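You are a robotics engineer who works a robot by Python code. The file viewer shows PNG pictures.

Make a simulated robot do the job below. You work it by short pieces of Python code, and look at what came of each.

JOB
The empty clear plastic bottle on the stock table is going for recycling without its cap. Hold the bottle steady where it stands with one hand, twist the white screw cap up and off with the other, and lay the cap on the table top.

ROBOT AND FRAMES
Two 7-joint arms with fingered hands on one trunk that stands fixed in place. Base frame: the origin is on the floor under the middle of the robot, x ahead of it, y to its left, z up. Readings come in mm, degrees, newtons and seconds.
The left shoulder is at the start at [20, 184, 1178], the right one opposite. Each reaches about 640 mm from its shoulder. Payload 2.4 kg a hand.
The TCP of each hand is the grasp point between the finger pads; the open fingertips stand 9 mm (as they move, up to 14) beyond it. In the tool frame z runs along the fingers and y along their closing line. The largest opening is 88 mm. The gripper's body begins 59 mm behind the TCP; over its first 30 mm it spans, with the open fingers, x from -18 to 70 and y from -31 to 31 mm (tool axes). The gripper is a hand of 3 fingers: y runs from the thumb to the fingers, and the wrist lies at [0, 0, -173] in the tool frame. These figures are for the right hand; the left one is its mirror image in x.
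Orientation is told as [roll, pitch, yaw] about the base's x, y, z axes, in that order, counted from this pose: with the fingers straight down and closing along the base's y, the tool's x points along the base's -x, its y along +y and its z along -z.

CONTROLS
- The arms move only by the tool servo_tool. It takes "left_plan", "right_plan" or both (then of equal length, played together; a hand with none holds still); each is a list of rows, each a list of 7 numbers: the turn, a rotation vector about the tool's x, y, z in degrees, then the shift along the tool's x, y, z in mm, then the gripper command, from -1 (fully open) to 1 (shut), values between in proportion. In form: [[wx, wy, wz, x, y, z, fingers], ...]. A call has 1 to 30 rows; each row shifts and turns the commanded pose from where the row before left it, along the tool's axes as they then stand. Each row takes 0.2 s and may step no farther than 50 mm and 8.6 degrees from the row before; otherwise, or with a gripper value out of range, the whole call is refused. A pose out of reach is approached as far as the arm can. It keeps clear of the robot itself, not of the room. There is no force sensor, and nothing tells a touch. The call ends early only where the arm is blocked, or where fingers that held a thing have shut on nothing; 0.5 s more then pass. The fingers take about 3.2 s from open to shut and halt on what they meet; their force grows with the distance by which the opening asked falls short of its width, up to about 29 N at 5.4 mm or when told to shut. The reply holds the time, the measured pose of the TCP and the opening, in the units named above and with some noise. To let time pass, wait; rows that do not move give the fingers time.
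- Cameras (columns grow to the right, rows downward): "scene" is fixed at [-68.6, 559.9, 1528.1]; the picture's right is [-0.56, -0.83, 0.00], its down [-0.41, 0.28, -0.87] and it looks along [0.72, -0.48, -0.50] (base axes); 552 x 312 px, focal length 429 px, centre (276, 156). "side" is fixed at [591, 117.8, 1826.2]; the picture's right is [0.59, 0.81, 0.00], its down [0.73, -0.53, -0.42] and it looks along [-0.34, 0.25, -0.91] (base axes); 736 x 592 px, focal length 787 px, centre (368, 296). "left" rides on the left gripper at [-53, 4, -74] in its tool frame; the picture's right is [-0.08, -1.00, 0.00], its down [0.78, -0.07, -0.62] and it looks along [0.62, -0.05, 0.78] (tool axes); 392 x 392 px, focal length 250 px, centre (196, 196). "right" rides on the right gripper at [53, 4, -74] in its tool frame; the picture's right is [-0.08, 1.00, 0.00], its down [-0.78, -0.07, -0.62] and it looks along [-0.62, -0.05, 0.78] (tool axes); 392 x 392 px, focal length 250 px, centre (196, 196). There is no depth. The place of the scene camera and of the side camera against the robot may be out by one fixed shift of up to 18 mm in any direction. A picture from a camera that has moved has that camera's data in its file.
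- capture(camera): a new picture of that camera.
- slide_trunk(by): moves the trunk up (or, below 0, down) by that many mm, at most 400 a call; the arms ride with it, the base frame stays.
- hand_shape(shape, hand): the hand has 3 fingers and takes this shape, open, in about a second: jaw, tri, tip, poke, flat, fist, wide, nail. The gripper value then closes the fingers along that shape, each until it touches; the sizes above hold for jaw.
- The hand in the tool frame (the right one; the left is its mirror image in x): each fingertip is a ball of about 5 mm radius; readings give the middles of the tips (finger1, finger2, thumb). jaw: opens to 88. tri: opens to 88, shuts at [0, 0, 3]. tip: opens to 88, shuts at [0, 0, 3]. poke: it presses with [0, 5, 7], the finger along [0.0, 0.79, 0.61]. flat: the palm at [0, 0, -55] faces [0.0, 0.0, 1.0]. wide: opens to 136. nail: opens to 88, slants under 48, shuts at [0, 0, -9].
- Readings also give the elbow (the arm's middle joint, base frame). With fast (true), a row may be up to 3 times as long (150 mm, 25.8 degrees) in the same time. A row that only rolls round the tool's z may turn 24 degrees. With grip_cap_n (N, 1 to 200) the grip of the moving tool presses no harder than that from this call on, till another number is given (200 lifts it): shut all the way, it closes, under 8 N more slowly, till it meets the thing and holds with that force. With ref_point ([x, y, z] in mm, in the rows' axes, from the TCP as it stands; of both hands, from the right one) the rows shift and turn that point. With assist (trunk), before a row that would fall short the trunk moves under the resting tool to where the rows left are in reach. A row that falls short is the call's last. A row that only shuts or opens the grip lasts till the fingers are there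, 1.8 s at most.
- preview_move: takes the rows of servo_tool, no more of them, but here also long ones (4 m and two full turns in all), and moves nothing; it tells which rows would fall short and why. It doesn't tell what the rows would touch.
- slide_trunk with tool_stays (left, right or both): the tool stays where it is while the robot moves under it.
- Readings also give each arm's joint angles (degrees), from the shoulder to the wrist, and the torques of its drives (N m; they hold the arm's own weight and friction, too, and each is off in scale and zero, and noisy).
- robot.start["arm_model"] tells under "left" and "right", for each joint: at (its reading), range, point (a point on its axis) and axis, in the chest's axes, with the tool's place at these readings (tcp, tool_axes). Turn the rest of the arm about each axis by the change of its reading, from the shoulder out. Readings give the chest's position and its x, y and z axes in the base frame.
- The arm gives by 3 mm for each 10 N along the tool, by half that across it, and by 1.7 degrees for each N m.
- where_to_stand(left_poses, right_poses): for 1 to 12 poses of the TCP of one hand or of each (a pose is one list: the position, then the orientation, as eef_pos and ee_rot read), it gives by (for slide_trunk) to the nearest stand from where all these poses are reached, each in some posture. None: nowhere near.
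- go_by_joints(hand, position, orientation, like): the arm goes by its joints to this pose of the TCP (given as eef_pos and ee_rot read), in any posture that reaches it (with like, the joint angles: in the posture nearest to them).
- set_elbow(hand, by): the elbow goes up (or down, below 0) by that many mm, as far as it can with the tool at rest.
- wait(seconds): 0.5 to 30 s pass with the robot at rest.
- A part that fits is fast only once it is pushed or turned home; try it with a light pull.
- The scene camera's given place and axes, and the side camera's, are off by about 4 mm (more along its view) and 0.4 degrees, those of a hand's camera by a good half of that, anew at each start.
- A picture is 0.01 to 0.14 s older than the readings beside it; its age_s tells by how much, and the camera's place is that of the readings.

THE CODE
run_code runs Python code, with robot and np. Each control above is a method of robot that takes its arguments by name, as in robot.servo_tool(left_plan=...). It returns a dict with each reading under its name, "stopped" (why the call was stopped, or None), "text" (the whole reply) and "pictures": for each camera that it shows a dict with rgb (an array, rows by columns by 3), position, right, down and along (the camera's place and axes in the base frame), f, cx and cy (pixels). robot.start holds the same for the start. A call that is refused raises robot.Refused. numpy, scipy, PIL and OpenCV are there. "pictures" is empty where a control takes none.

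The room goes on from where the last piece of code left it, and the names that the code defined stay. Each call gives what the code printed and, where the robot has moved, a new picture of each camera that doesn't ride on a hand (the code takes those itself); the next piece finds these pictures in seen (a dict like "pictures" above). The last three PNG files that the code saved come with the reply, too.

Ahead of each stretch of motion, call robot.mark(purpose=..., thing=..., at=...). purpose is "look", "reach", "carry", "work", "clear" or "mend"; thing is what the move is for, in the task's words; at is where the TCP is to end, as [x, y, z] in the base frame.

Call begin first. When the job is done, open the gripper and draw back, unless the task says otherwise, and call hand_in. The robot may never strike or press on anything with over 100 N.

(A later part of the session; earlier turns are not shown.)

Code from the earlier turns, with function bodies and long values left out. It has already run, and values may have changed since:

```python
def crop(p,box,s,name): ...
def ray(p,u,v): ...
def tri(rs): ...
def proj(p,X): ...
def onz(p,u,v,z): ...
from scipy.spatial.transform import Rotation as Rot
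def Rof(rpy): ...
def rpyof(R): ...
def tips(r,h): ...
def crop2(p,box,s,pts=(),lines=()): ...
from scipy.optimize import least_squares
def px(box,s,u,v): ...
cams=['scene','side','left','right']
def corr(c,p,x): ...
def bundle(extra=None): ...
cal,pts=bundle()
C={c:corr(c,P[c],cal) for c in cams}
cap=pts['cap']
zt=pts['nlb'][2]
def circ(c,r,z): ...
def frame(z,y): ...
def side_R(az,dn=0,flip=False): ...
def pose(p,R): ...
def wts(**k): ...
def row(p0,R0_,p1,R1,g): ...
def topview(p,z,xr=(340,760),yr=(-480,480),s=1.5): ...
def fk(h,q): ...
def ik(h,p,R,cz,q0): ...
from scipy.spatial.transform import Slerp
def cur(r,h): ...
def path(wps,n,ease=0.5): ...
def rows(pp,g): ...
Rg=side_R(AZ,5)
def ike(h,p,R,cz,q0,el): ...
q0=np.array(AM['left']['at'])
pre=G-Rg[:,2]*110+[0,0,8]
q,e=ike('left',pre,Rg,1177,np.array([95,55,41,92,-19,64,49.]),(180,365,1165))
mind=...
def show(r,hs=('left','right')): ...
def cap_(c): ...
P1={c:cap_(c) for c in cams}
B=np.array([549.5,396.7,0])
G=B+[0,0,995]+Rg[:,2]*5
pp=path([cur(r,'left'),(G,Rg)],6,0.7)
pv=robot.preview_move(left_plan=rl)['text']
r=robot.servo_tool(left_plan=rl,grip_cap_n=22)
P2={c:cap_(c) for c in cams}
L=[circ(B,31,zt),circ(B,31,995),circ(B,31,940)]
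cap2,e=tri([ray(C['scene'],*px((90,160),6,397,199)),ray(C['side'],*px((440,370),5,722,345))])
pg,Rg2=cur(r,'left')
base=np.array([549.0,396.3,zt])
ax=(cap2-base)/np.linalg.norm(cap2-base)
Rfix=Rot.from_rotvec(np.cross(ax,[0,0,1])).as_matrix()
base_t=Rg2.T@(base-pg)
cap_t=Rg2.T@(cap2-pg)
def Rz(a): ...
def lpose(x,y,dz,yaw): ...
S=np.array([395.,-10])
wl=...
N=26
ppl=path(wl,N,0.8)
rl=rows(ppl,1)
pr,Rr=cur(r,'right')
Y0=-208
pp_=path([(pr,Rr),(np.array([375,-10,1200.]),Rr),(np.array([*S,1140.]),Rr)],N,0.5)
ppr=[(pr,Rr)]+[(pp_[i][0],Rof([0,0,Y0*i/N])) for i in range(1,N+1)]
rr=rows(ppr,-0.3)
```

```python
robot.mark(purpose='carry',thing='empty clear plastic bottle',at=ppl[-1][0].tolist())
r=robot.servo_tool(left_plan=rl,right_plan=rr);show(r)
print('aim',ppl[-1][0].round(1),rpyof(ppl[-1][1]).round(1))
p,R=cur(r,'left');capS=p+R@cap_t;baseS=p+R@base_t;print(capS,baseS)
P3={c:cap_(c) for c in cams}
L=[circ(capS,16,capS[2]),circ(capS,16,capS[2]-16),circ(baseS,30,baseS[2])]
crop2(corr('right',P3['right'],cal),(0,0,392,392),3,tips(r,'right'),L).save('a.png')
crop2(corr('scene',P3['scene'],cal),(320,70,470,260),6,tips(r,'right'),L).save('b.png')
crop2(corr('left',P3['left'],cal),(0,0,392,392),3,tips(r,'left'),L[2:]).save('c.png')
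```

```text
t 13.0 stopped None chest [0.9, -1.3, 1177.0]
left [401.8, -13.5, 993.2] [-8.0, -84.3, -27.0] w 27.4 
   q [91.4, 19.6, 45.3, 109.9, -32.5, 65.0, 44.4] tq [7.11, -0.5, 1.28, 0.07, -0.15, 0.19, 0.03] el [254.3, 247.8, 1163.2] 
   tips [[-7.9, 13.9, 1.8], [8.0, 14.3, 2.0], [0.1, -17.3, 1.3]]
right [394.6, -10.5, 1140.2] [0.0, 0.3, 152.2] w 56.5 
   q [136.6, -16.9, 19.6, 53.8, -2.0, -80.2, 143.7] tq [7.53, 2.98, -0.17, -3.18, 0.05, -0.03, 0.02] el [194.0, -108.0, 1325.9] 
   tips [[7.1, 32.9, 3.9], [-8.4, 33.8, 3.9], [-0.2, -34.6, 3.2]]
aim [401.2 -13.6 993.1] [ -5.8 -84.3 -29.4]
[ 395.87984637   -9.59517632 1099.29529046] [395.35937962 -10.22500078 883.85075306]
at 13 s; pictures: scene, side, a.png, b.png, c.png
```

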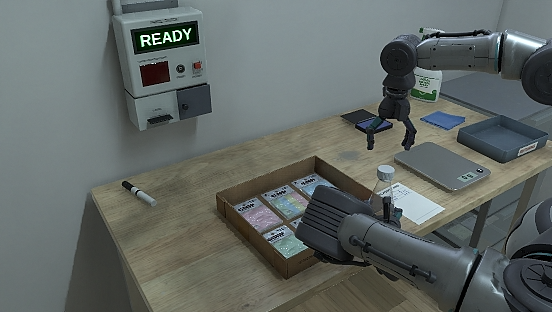

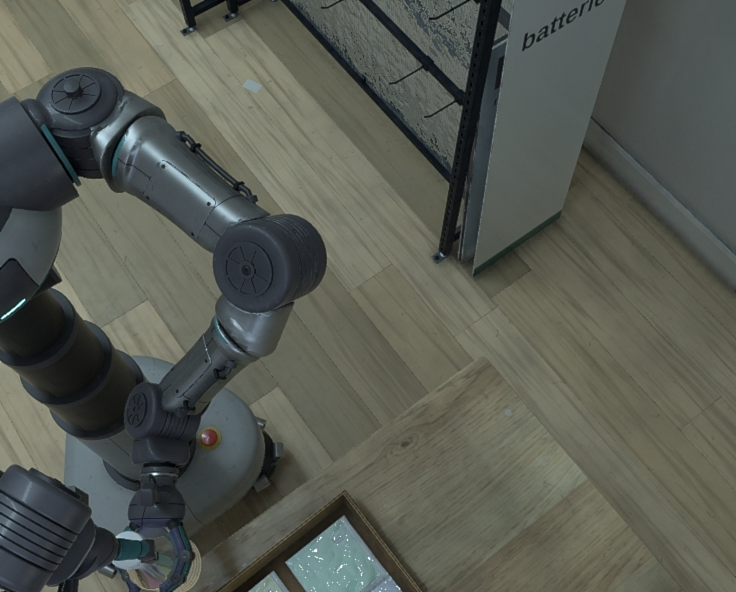

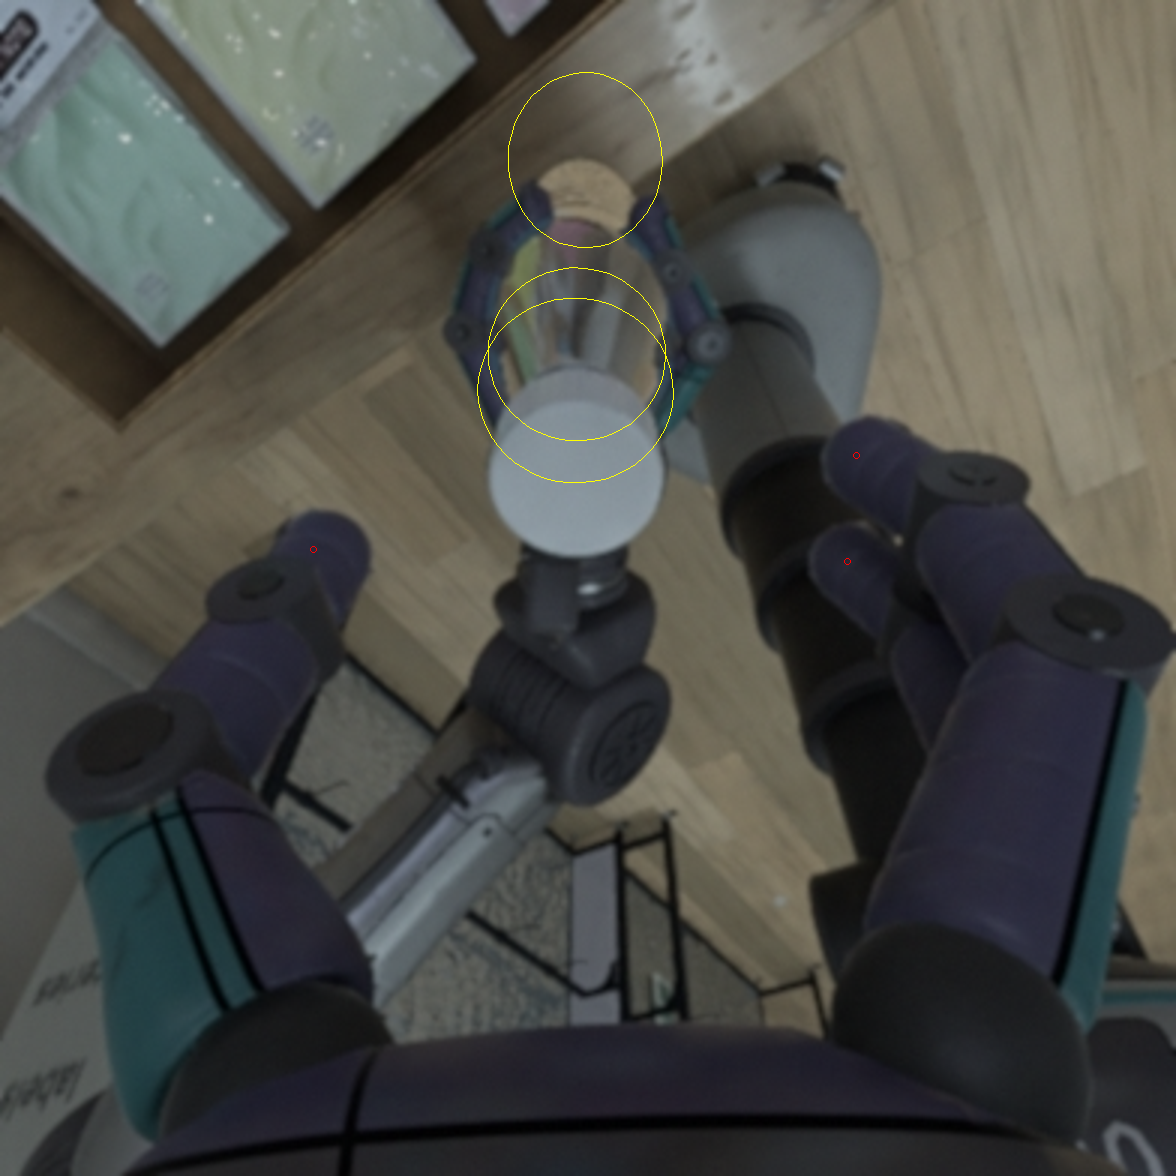

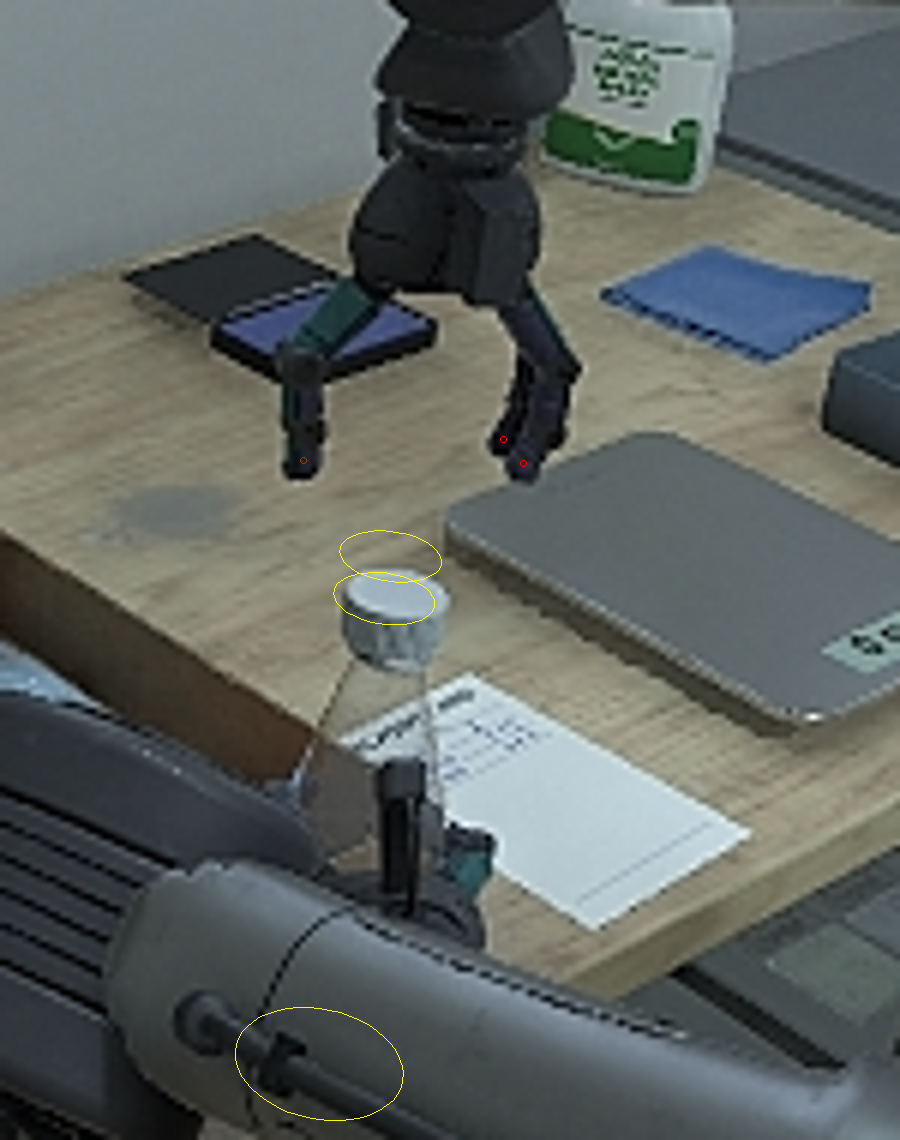

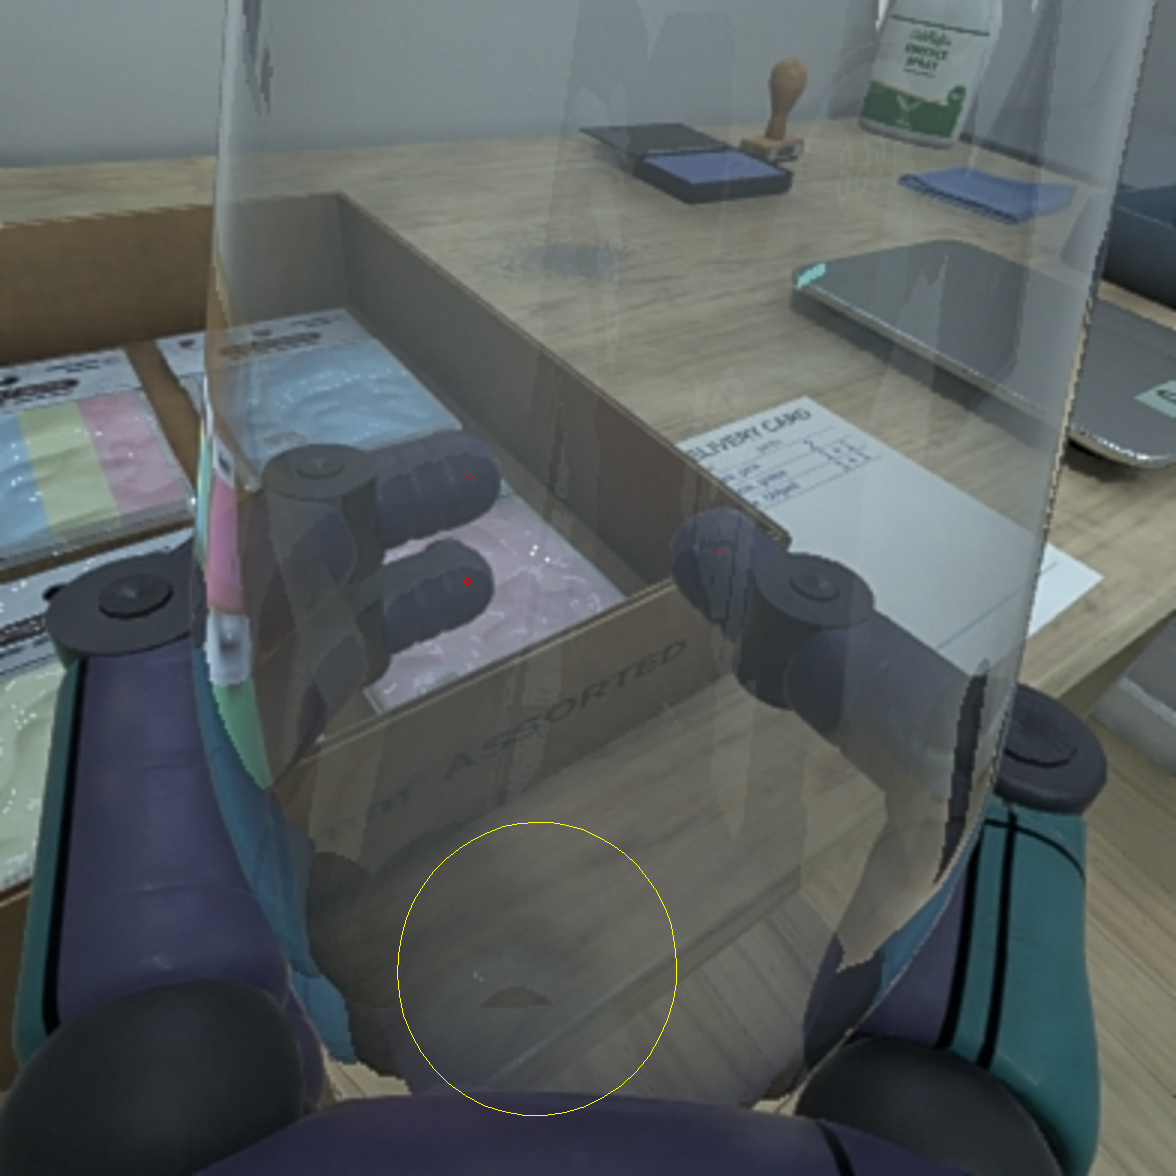

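```python
C3={c:corr(c,P3[c],cal) for c in cams}
cap3,e=tri([ray(C3['scene'],*px((320,70),6,398,594)),ray(C3['right'],577/3,478/3)]);print(cap3,e)
L=[circ(cap3,16,cap3[2]),circ(cap3,16,cap3[2]-16),circ(cap3,30,cap3[2]-213),circ(cap3,31,993)]
crop2(C3['right'],(120,20,270,200),6,[],L).save('a.png')
crop2(C3['side'],(90,490,230,592),8,tips(r,'left'),L).save('b.png')
crop2(C3['side'],(90,490,230,592),8).save('c.png')
```

```text
[3.81903625e+02 6.59949103e-02 1.09552433e+03] [0.6, 0.6]
at 13 s; pictures: a.png, b.png, c.png
```

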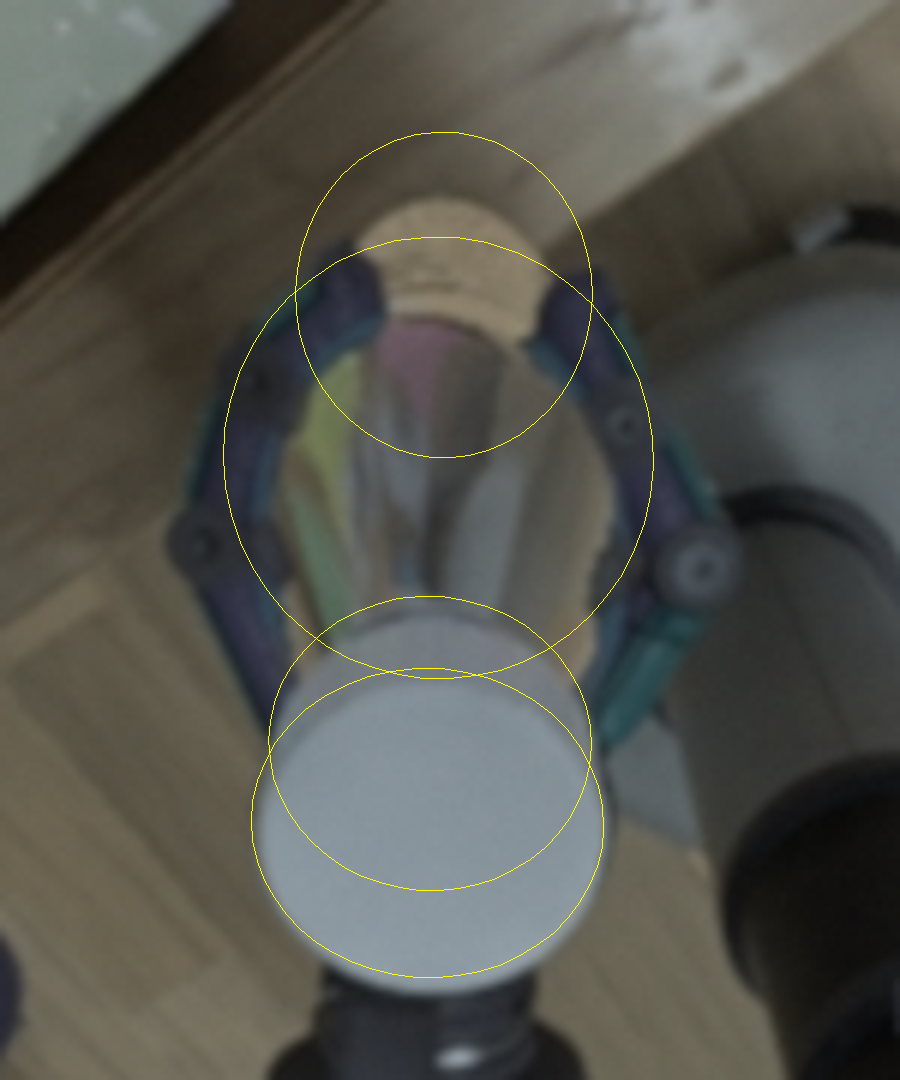

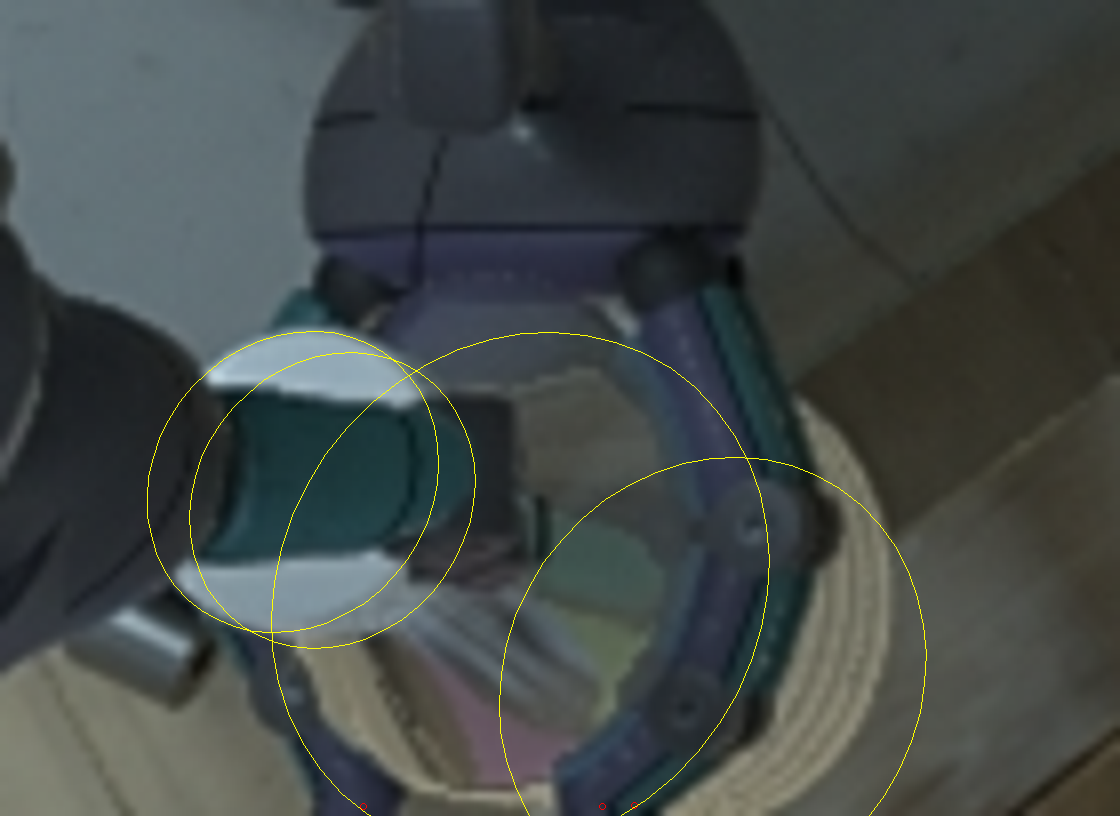

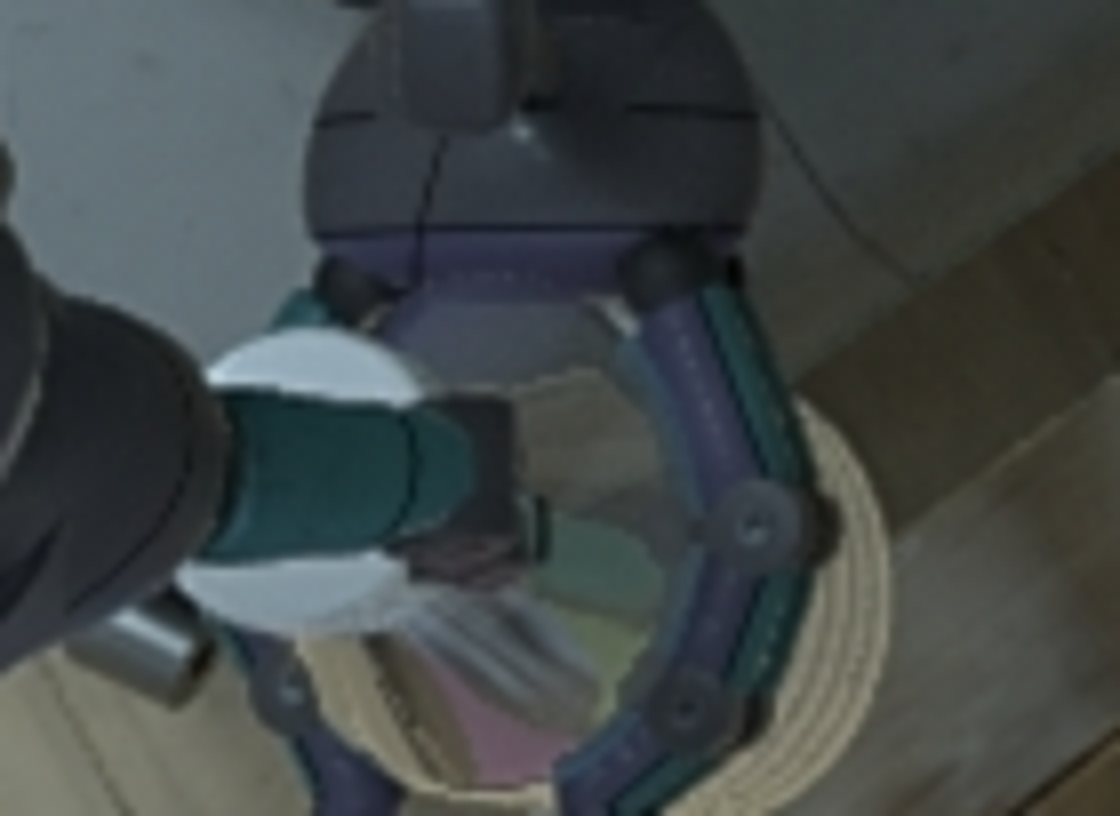

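```python
def fitc(p,uvs,z,rad=None):
    X=np.array([onz(p,u,v,z) for u,v in uvs])[:,:2]
    f=lambda c: np.linalg.norm(X-c[:2],axis=1)-(c[2] if rad is None else rad)
    best=None
    for d in ([20,0],[-20,0],[0,20],[0,-20]):
        s=least_squares(f,np.r_[X.mean(0)+d,20])
        if best is None or s.cost<best.cost: best=s
    return best.x.round(1),best.fun.round(1)
print('base0',fitc(C['side'],[px((480,390),6,*a) for a in [(222,560),(232,620),(270,685),(330,727),(390,738),(450,727)]],zt+5,30.5))
print('base now',fitc(C['side'],[px((90,490),8,*a) for a in [(850,450),(880,520),(889,590),(875,660),(835,735),(780,790)]],zt+4,30.5))
# cap outline in the right camera
def avg(c,n=6):
    ps=[cap_(c) for _ in range(n)];p=dict(ps[0])
    for k in ['rgb','position','right','down','along']: p[k]=np.mean([np.array(q[k],float) for q in ps],0)
    return corr(c,p,cal)
A=avg('right');Sn=avg('scene')
uv=[px((120,20),6,*a) for a in [(258,830),(275,905),(340,972),(430,995),(520,972),(585,905),(605,835),(430,680),(340,703),(520,705)]]
for z in (1093,1096,1099): print(z,fitc(A,uv,z))
crop2(A,(150,110,235,195),12).save('a.png');crop2(Sn,(360,155,410,205),18).save('b.png')
p,R=cur(r,'left');print(R.T@(cap3-p))
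```

```text
base0 (array([551.1, 395.8,  20. ]), array([ 0. , -0.2,  0.1,  0.2, -0.1, -0.1]))
base now (array([370.5,   1.5,  20. ]), array([ 0.3, -0.2, -0. , -0.1, -0. ,  0.2]))
1093 (array([379.3,   1.6,  16.5]), array([-0.4, -0.3,  0.3,  0.4,  0.1, -0.4, -0.1,  0.3,  0.1,  0.1]))
1096 (array([380.7,   0.6,  16.1]), array([-0.4, -0.3,  0.3,  0.4,  0.1, -0.4, -0.1,  0.3,  0.1,  0.1]))
1099 (array([382.2,  -0.4,  15.7]), array([-0.4, -0.3,  0.3,  0.4,  0.1, -0.4, -0.1,  0.3,  0.1,  0.1]))
[-99.44598048  -1.69743424 -34.02625762]
at 13 s; pictures: a.png, b.png
```

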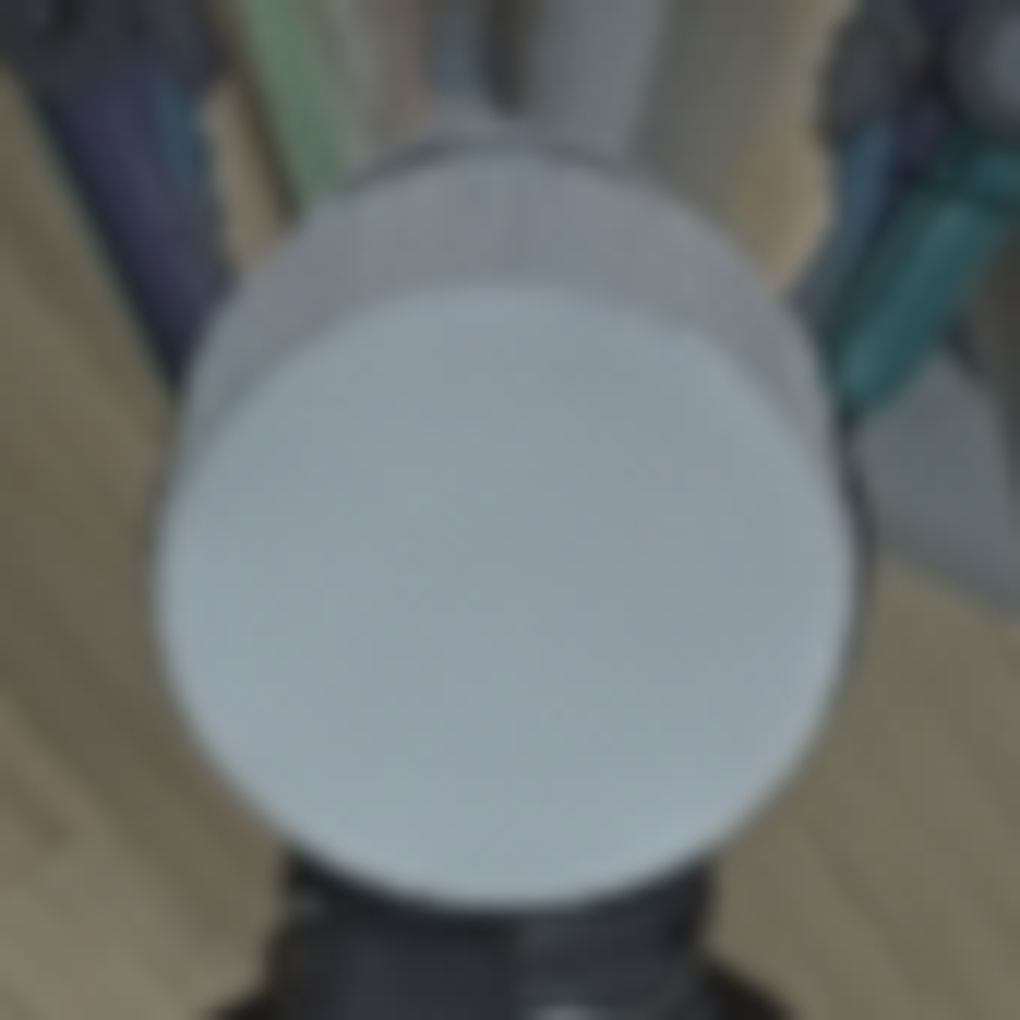

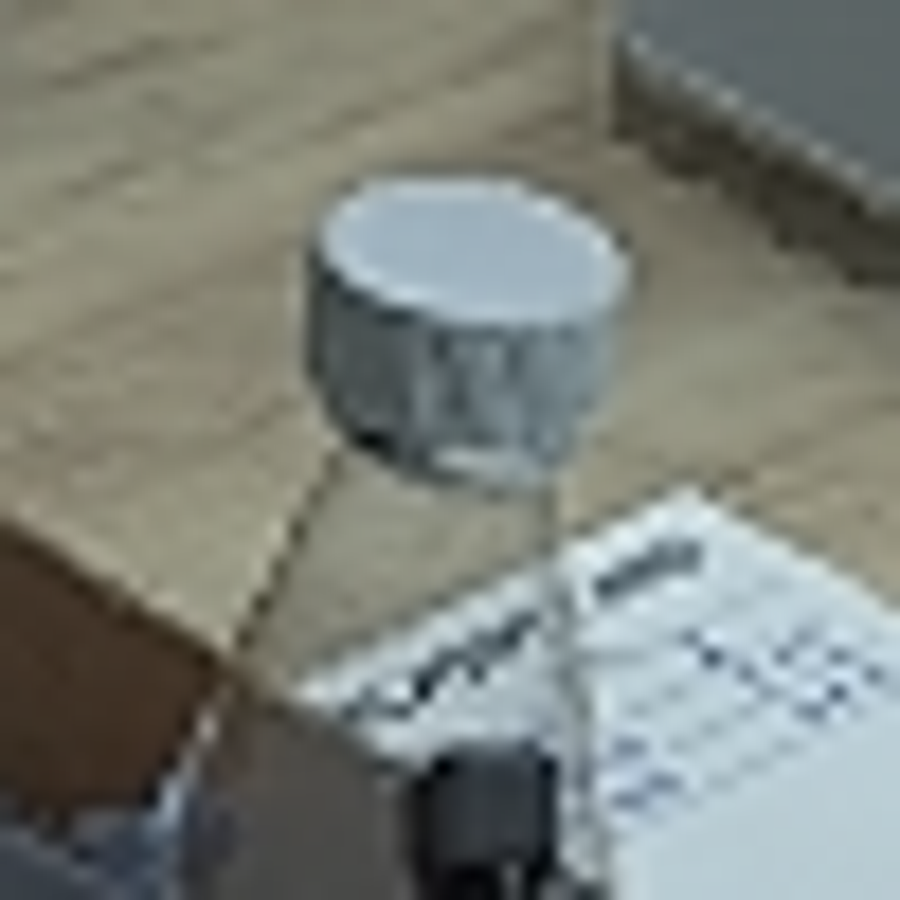

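```python
p,R=cur(r,'left')
cap3=np.array([381.3,0.3,1097.0]);b3=np.array([370.2,2.0,886.]);ax=(cap3-b3)/np.linalg.norm(cap3-b3)
cap_t=R.T@(cap3-p);ax_t=R.T@ax;base_t=cap_t-ax_t*215
Rn=Rot.from_rotvec(np.cross(ax,[0,0,1])).as_matrix()@R
capS=np.array([393.5,-9.5,1096.5]);pn=capS-Rn@cap_t;print(pn,rpyof(Rn),Rn[:,2])
Rm=Slerp([0,1],Rot.from_matrix([R,Rn]))(0.6).as_matrix()
ppl=path([(p,R),(p*.4+pn*.6+[0,0,4],Rm),(pn,Rn)],4,0.3);ppl+= [ppl[-1]]*2
pr,Rr=cur(r,'right');Y0=-226;Rc=Rof([0,0,Y0]);pc=capS-[0,0,5.5]-Rc[:,1]*0.8
ppr=path([(pr,Rr),(pc,Rc)],6,0.6)
rl=rows(ppl,1);rr=rows(ppr,-0.3)
pv=robot.preview_move(left_plan=rl,right_plan=rr)['text'];print(pv);assert 'fall short' not in pv
robot.mark(purpose='reach',thing='white screw cap',at=pc.tolist())
r=robot.servo_tool(left_plan=rl,right_plan=rr);show(r)
A=avg('right');Sn=avg('scene');Sd=avg('side')
L=[circ(capS,16,capS[2]),circ(capS,16,capS[2]-16),circ(capS,30.5,zt+5)]
crop2(A,(70,20,330,280),4,tips(r,'right'),L).save('a.png')
crop2(Sn,(350,130,420,220),12,tips(r,'right'),L).save('b.png')
crop2(Sd,(90,490,230,592),8,[],L).save('c.png')
```

```text
[419.41909022 -24.12995076 994.03393097] [ 10.79370755 -87.03346513 -45.74617717] [ 0.81870897 -0.57195385 -0.05083705]
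rows 6 max deg 0.9 max mm 6.4
rows 6 max deg 4.5 max mm 12.3
every row is in reach
left fingertips at the last pose, as now bent (base frame): [[428.0, -14.0, 1004.0], [428.0, -13.0, 988.0], [409.0, -39.0, 995.0]]
right fingertips at the last pose, as now bent (base frame): [[375.0, -38.0, 1087.0], [364.0, -26.0, 1088.0], [419.0, 15.0, 1088.0]]
t 14.6 stopped None chest [0.9, -1.3, 1176.9]
left [418.4, -25.2, 995.7] [7.6, -86.9, -42.6] w 26.8 
   q [89.7, 16.5, 46.3, 102.7, -34.2, 63.3, 46.2] tq [7.9, -0.19, 1.31, 0.08, -0.03, 0.04, -0.01] el [254.7, 234.9, 1159.4] 
   tips [[-7.9, 13.9, 1.8], [8.0, 14.3, 2.0], [0.3, -15.8, 0.4]]
right [394.8, -8.5, 1090.1] [0.2, -0.5, 134.1] w 56.5 
   q [134.1, -19.7, 15.1, 60.8, 2.8, -70.5, 159.4] tq [8.41, 3.28, -0.01, -2.91, -0.02, 0.07, -0.02] el [200.4, -97.7, 1314.2] 
   tips [[7.1, 32.9, 3.9], [-8.4, 33.8, 3.9], [-0.2, -34.6, 3.2]]
at 15 s; pictures: scene, side, a.png, b.png, c.png
```

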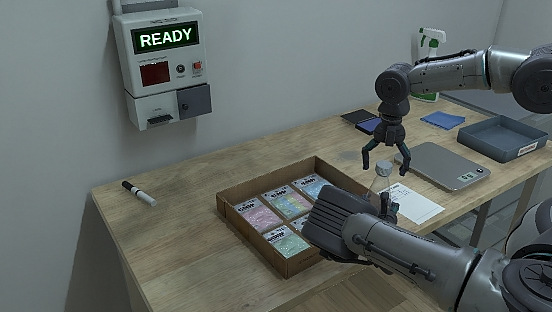

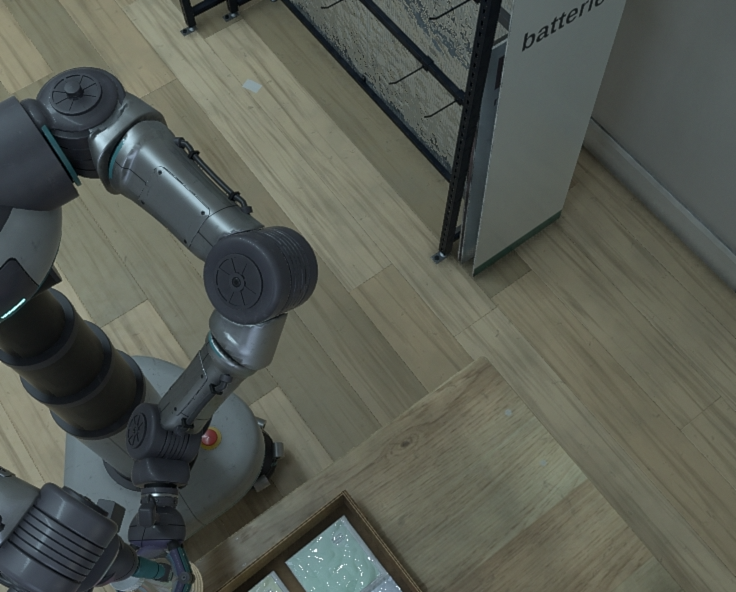

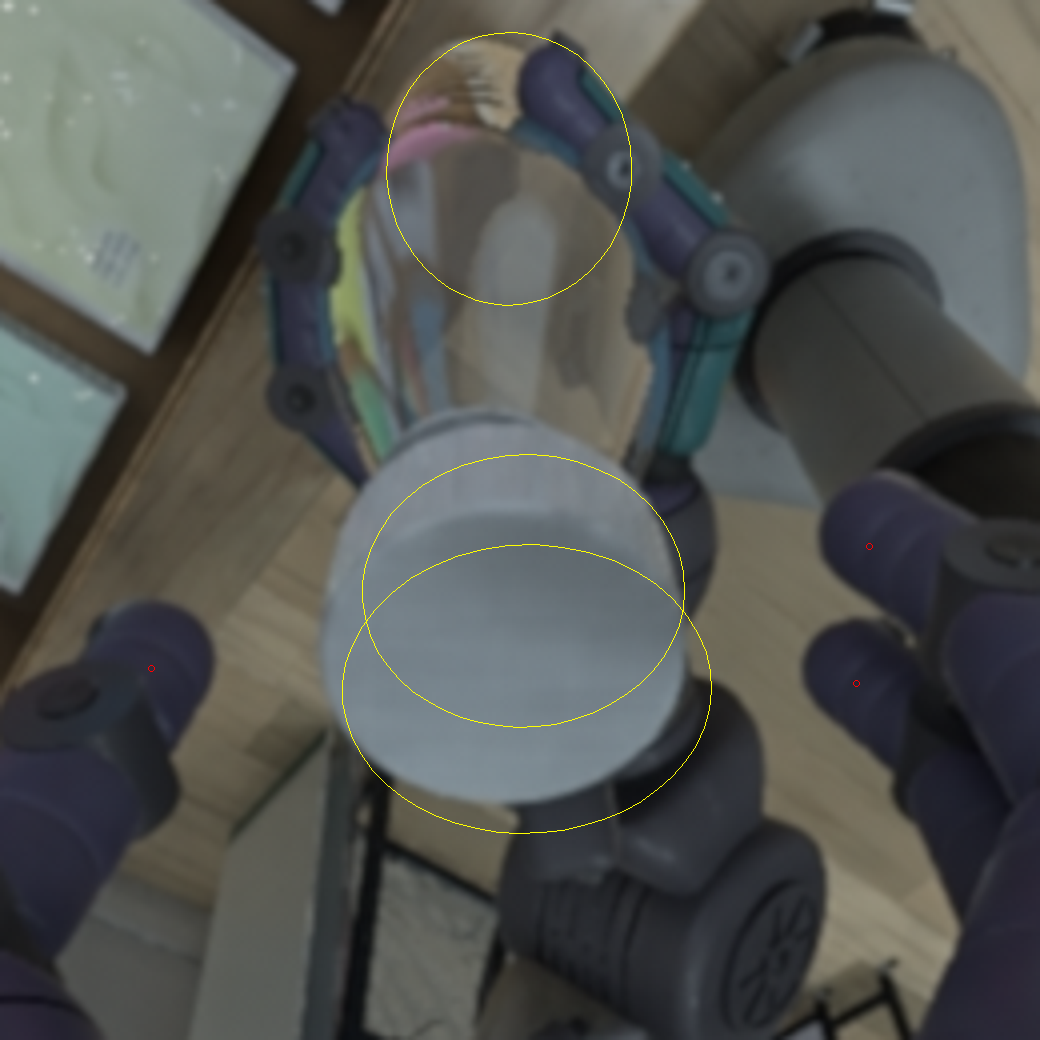

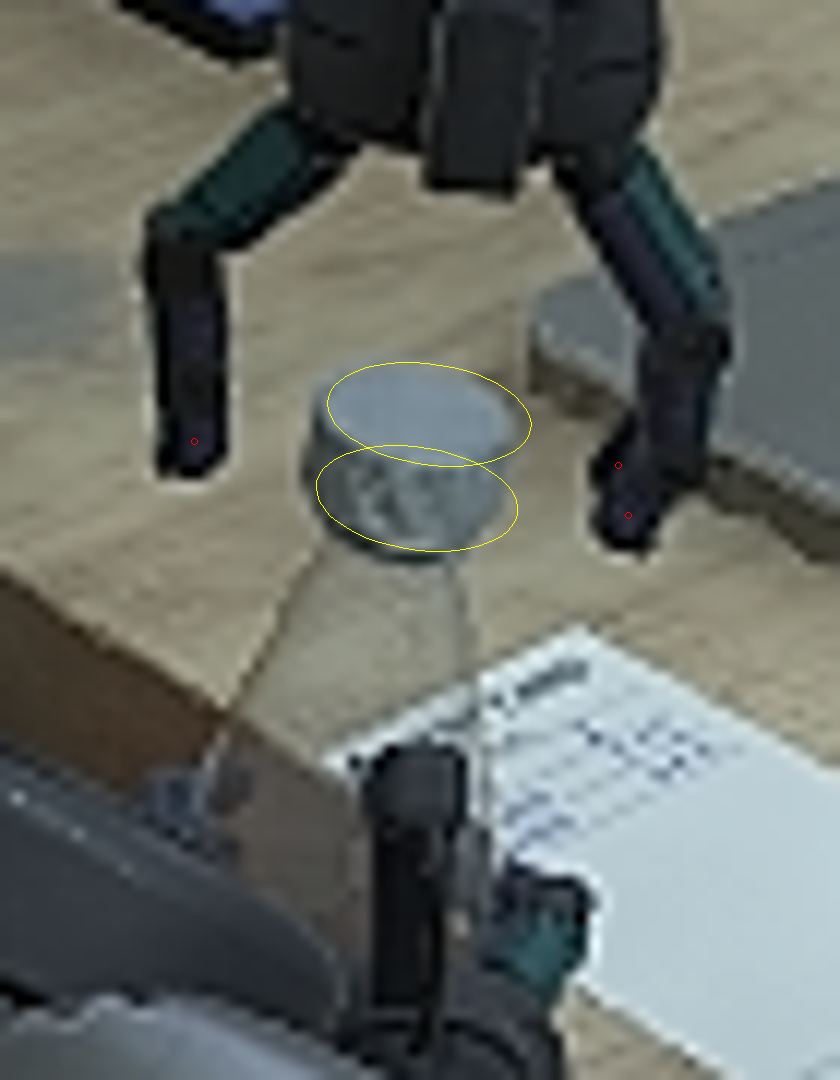

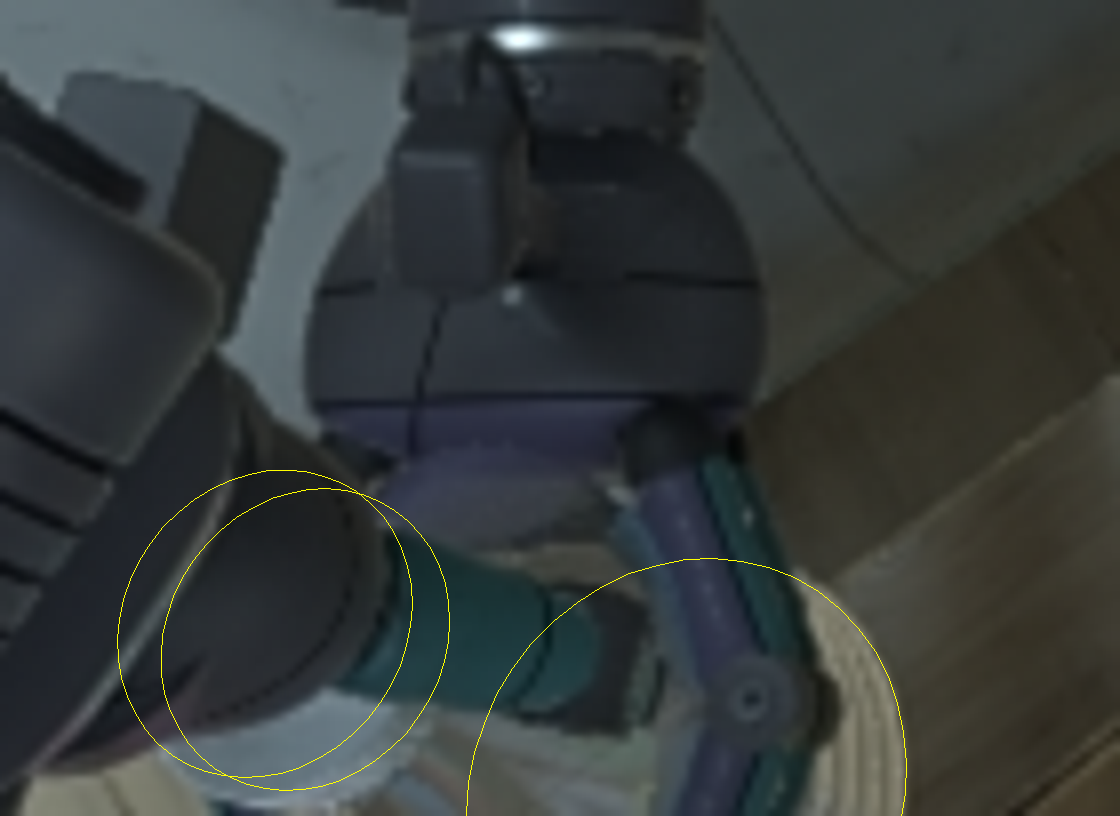

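```python
uv=[px((70,20),4,*a) for a in [(323,655),(345,725),(420,785),(500,801),(590,786),(660,735),(686,660),(505,511),(410,535),(600,535)]]
for z in (1093,1095,1097): print(z,fitc(A,uv,z),onz(Sn,*px((350,130),12,415,412),z))
c4,e=tri([ray(Sn,*px((350,130),12,415,412)),ray(A,*px((70,20),4,504,668))]);print(c4,e)
pr,Rr=cur(r,'right');print(Rr.T@(c4-pr))
```

```text
1093 (array([395.5,  -9. ,  16.1]), array([ 0.1,  0. , -0. , -0.2,  0.1,  0.2, -0. ,  0.1, -0.1, -0.1])) [ 398.9317587  -12.595226  1093.       ]
1095 (array([396.4, -10.2,  15.6]), array([ 0.1,  0. , -0. , -0.2,  0.1,  0.2, -0. ,  0.1, -0.1, -0.1])) [ 396.74940236   -9.96962619 1095.        ]
1097 (array([397.4, -11.4,  15.2]), array([ 0.1,  0. , -0. , -0.2,  0.1,  0.2, -0. ,  0.1, -0.1, -0.1])) [ 394.56704603   -7.34402637 1097.        ]
[ 396.91388187  -10.35977141 1094.76220548] [0.1, 0.1]
[ 2.76583643 -0.20743507 -4.68727274]
at 15 s; pictures: none, as the robot has not moved
```

```python
capS=np.array([396.5,-10.0,1094.5])
pc=capS-[0,0,4.5]-Rc[:,1]*0.7
robot.mark(purpose='reach',thing='white screw cap',at=pc.tolist())
r=robot.servo_tool(right_plan=[row(pr,Rr,pc,Rc,0.0),[0,0,0,0,0,0,1],[0,0,0,0,0,0,1]],grip_cap_n=28);show(r)
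def look():
    global A,Sn,Lf
    A=avg('right',3);Sn=avg('scene');Lf=avg('left',2)
    L=[circ(capS,15.7,capS[2]),circ(capS,15.7,capS[2]-16.5)]
    crop2(A,(0,0,392,392),3,tips(r,'right'),L).save('a.png')
    crop2(Sn,(350,130,420,220),12,tips(r,'right'),L).save('b.png')
    crop2(Lf,(0,0,392,392),2).save('c.png')
look()
```

```text
t 17.6 stopped None chest [1.1, -1.3, 1176.9]
left [418.7, -25.4, 996.0] [11.4, -86.8, -46.7] w 26.2 
   q [89.9, 16.6, 46.2, 102.6, -34.6, 63.1, 46.3] tq [7.15, -0.2, 0.9, 0.6, 0.13, -0.27, -0.08] el [254.5, 233.6, 1156.6] 
   tips [[-7.9, 13.9, 1.8], [8.0, 14.3, 0.6], [-0.2, -15.5, 0.7]]
right [397.0, -9.9, 1091.0] [0.2, 0.3, 133.7] w 24.6 
   q [134.0, -20.0, 14.6, 60.6, 2.6, -70.3, 159.9] tq [9.19, 3.58, -0.26, -4.89, 0.04, 0.24, 0.05] el [197.4, -96.2, 1312.3] 
   tips [[8.2, 16.3, 3.2], [-7.2, 17.0, 3.0], [0.8, -17.9, 2.9]]
at 18 s; pictures: scene, side, a.png, b.png, c.png
```

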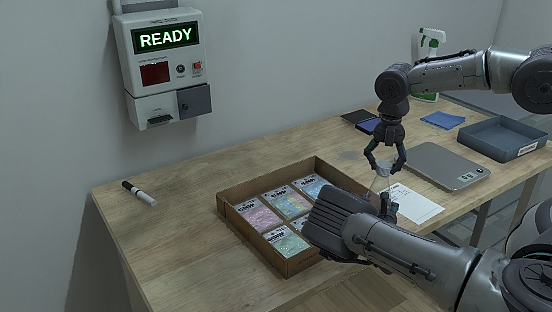

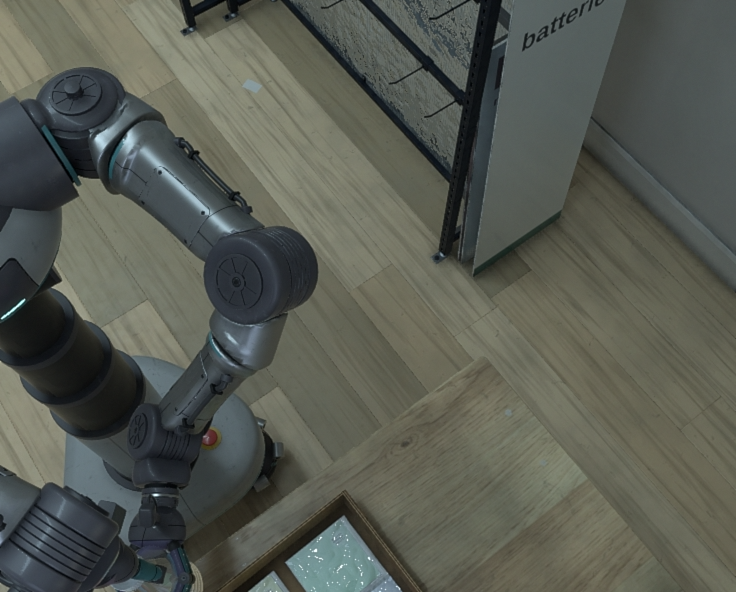

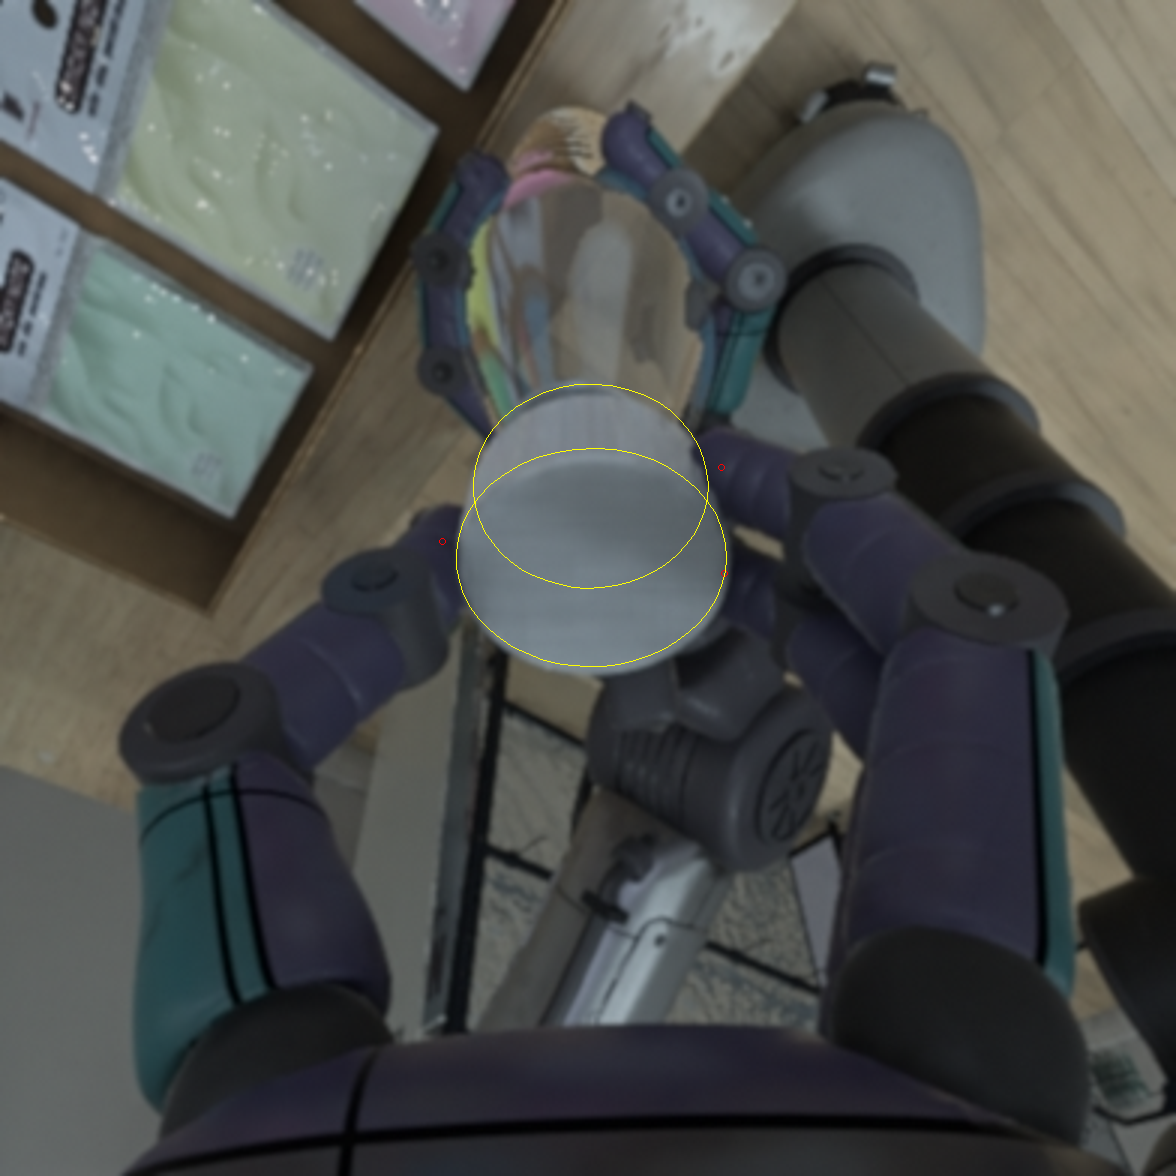

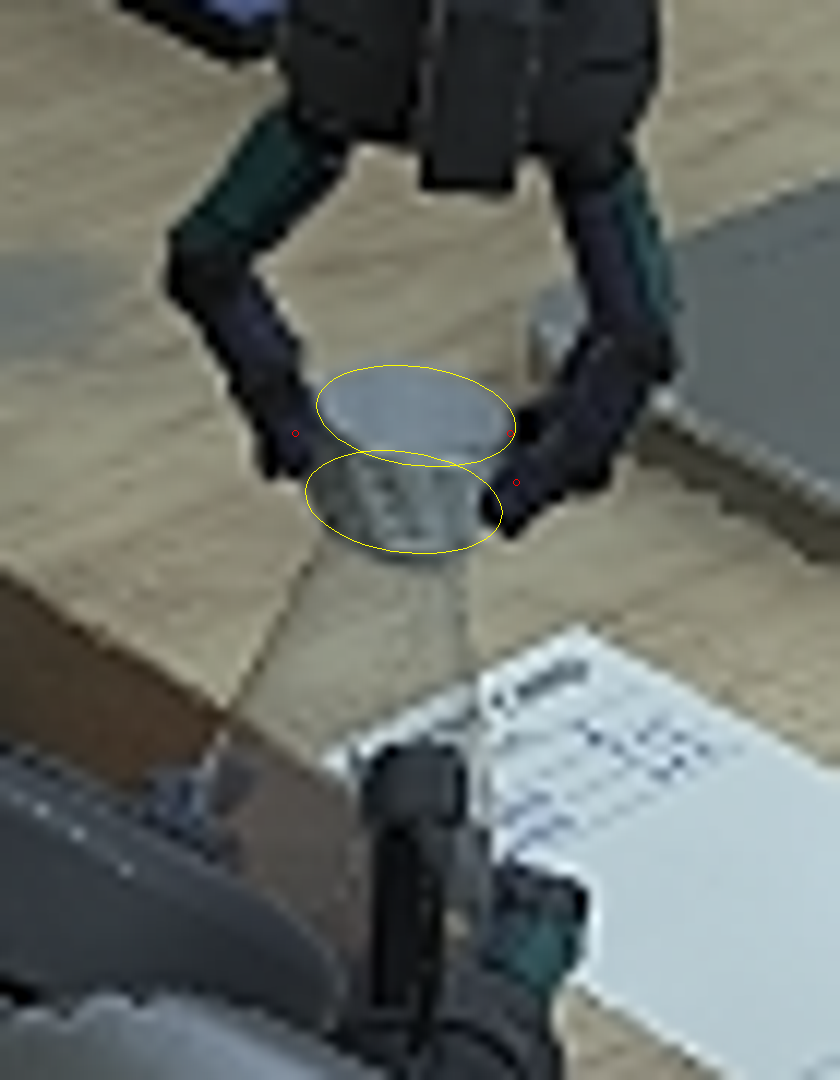

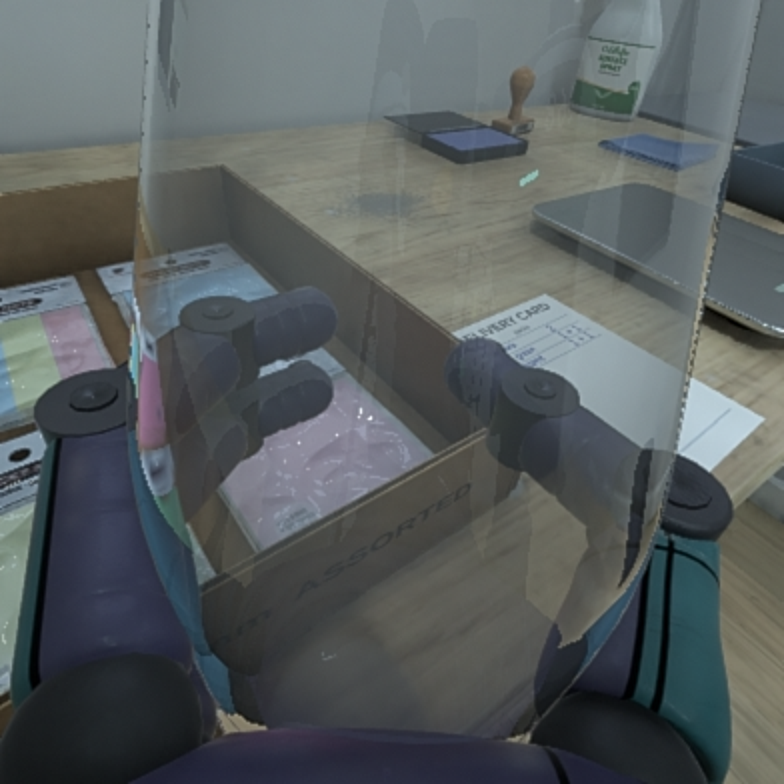

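```python
A0,Sn0,Lf0=A,Sn,Lf
def twist(degs,pitch=3.0): return [[0,0,-d,0,0,-pitch*d/360,1] for d in degs]
print(robot.preview_move(right_plan=twist([20]*16+[6]))['text'])
robot.mark(purpose='work',thing='white screw cap',at=(pc+[0,0,3]).tolist())
r=robot.servo_tool(right_plan=twist([8.5]*14));show(r)
look()
```

```text
every row is in reach
right fingertips at the last pose, as now bent (base frame): [[381.0, -21.0, 1092.0], [379.0, -5.0, 1092.0], [414.0, -7.0, 1093.0]]
t 20.7 stopped None chest [1.1, -1.4, 1177.4]
left [418.8, -23.7, 995.6] [11.2, -86.9, -46.1] w 25.9 
   q [89.8, 16.5, 46.2, 102.7, -34.5, 63.4, 46.2] tq [6.66, -0.09, 0.71, 0.14, 0.2, -0.48, -0.05] el [254.5, 233.6, 1156.6] 
   tips [[-7.9, 13.9, 1.8], [8.0, 14.3, 0.6], [-0.2, -15.5, 0.7]]
right [395.3, -10.1, 1093.4] [0.3, -0.3, -106.9] w 24.2 
   q [126.7, -6.2, 41.6, 60.6, -30.6, -74.6, 57.8] tq [10.09, 2.44, 1.44, -4.09, 0.13, -0.11, -0.03] el [221.9, -140.4, 1304.8] 
   tips [[8.2, 16.3, 3.2], [-7.2, 17.0, 3.0], [0.8, -17.9, 2.9]]
at 21 s; pictures: scene, side, a.png, b.png, c.png
```

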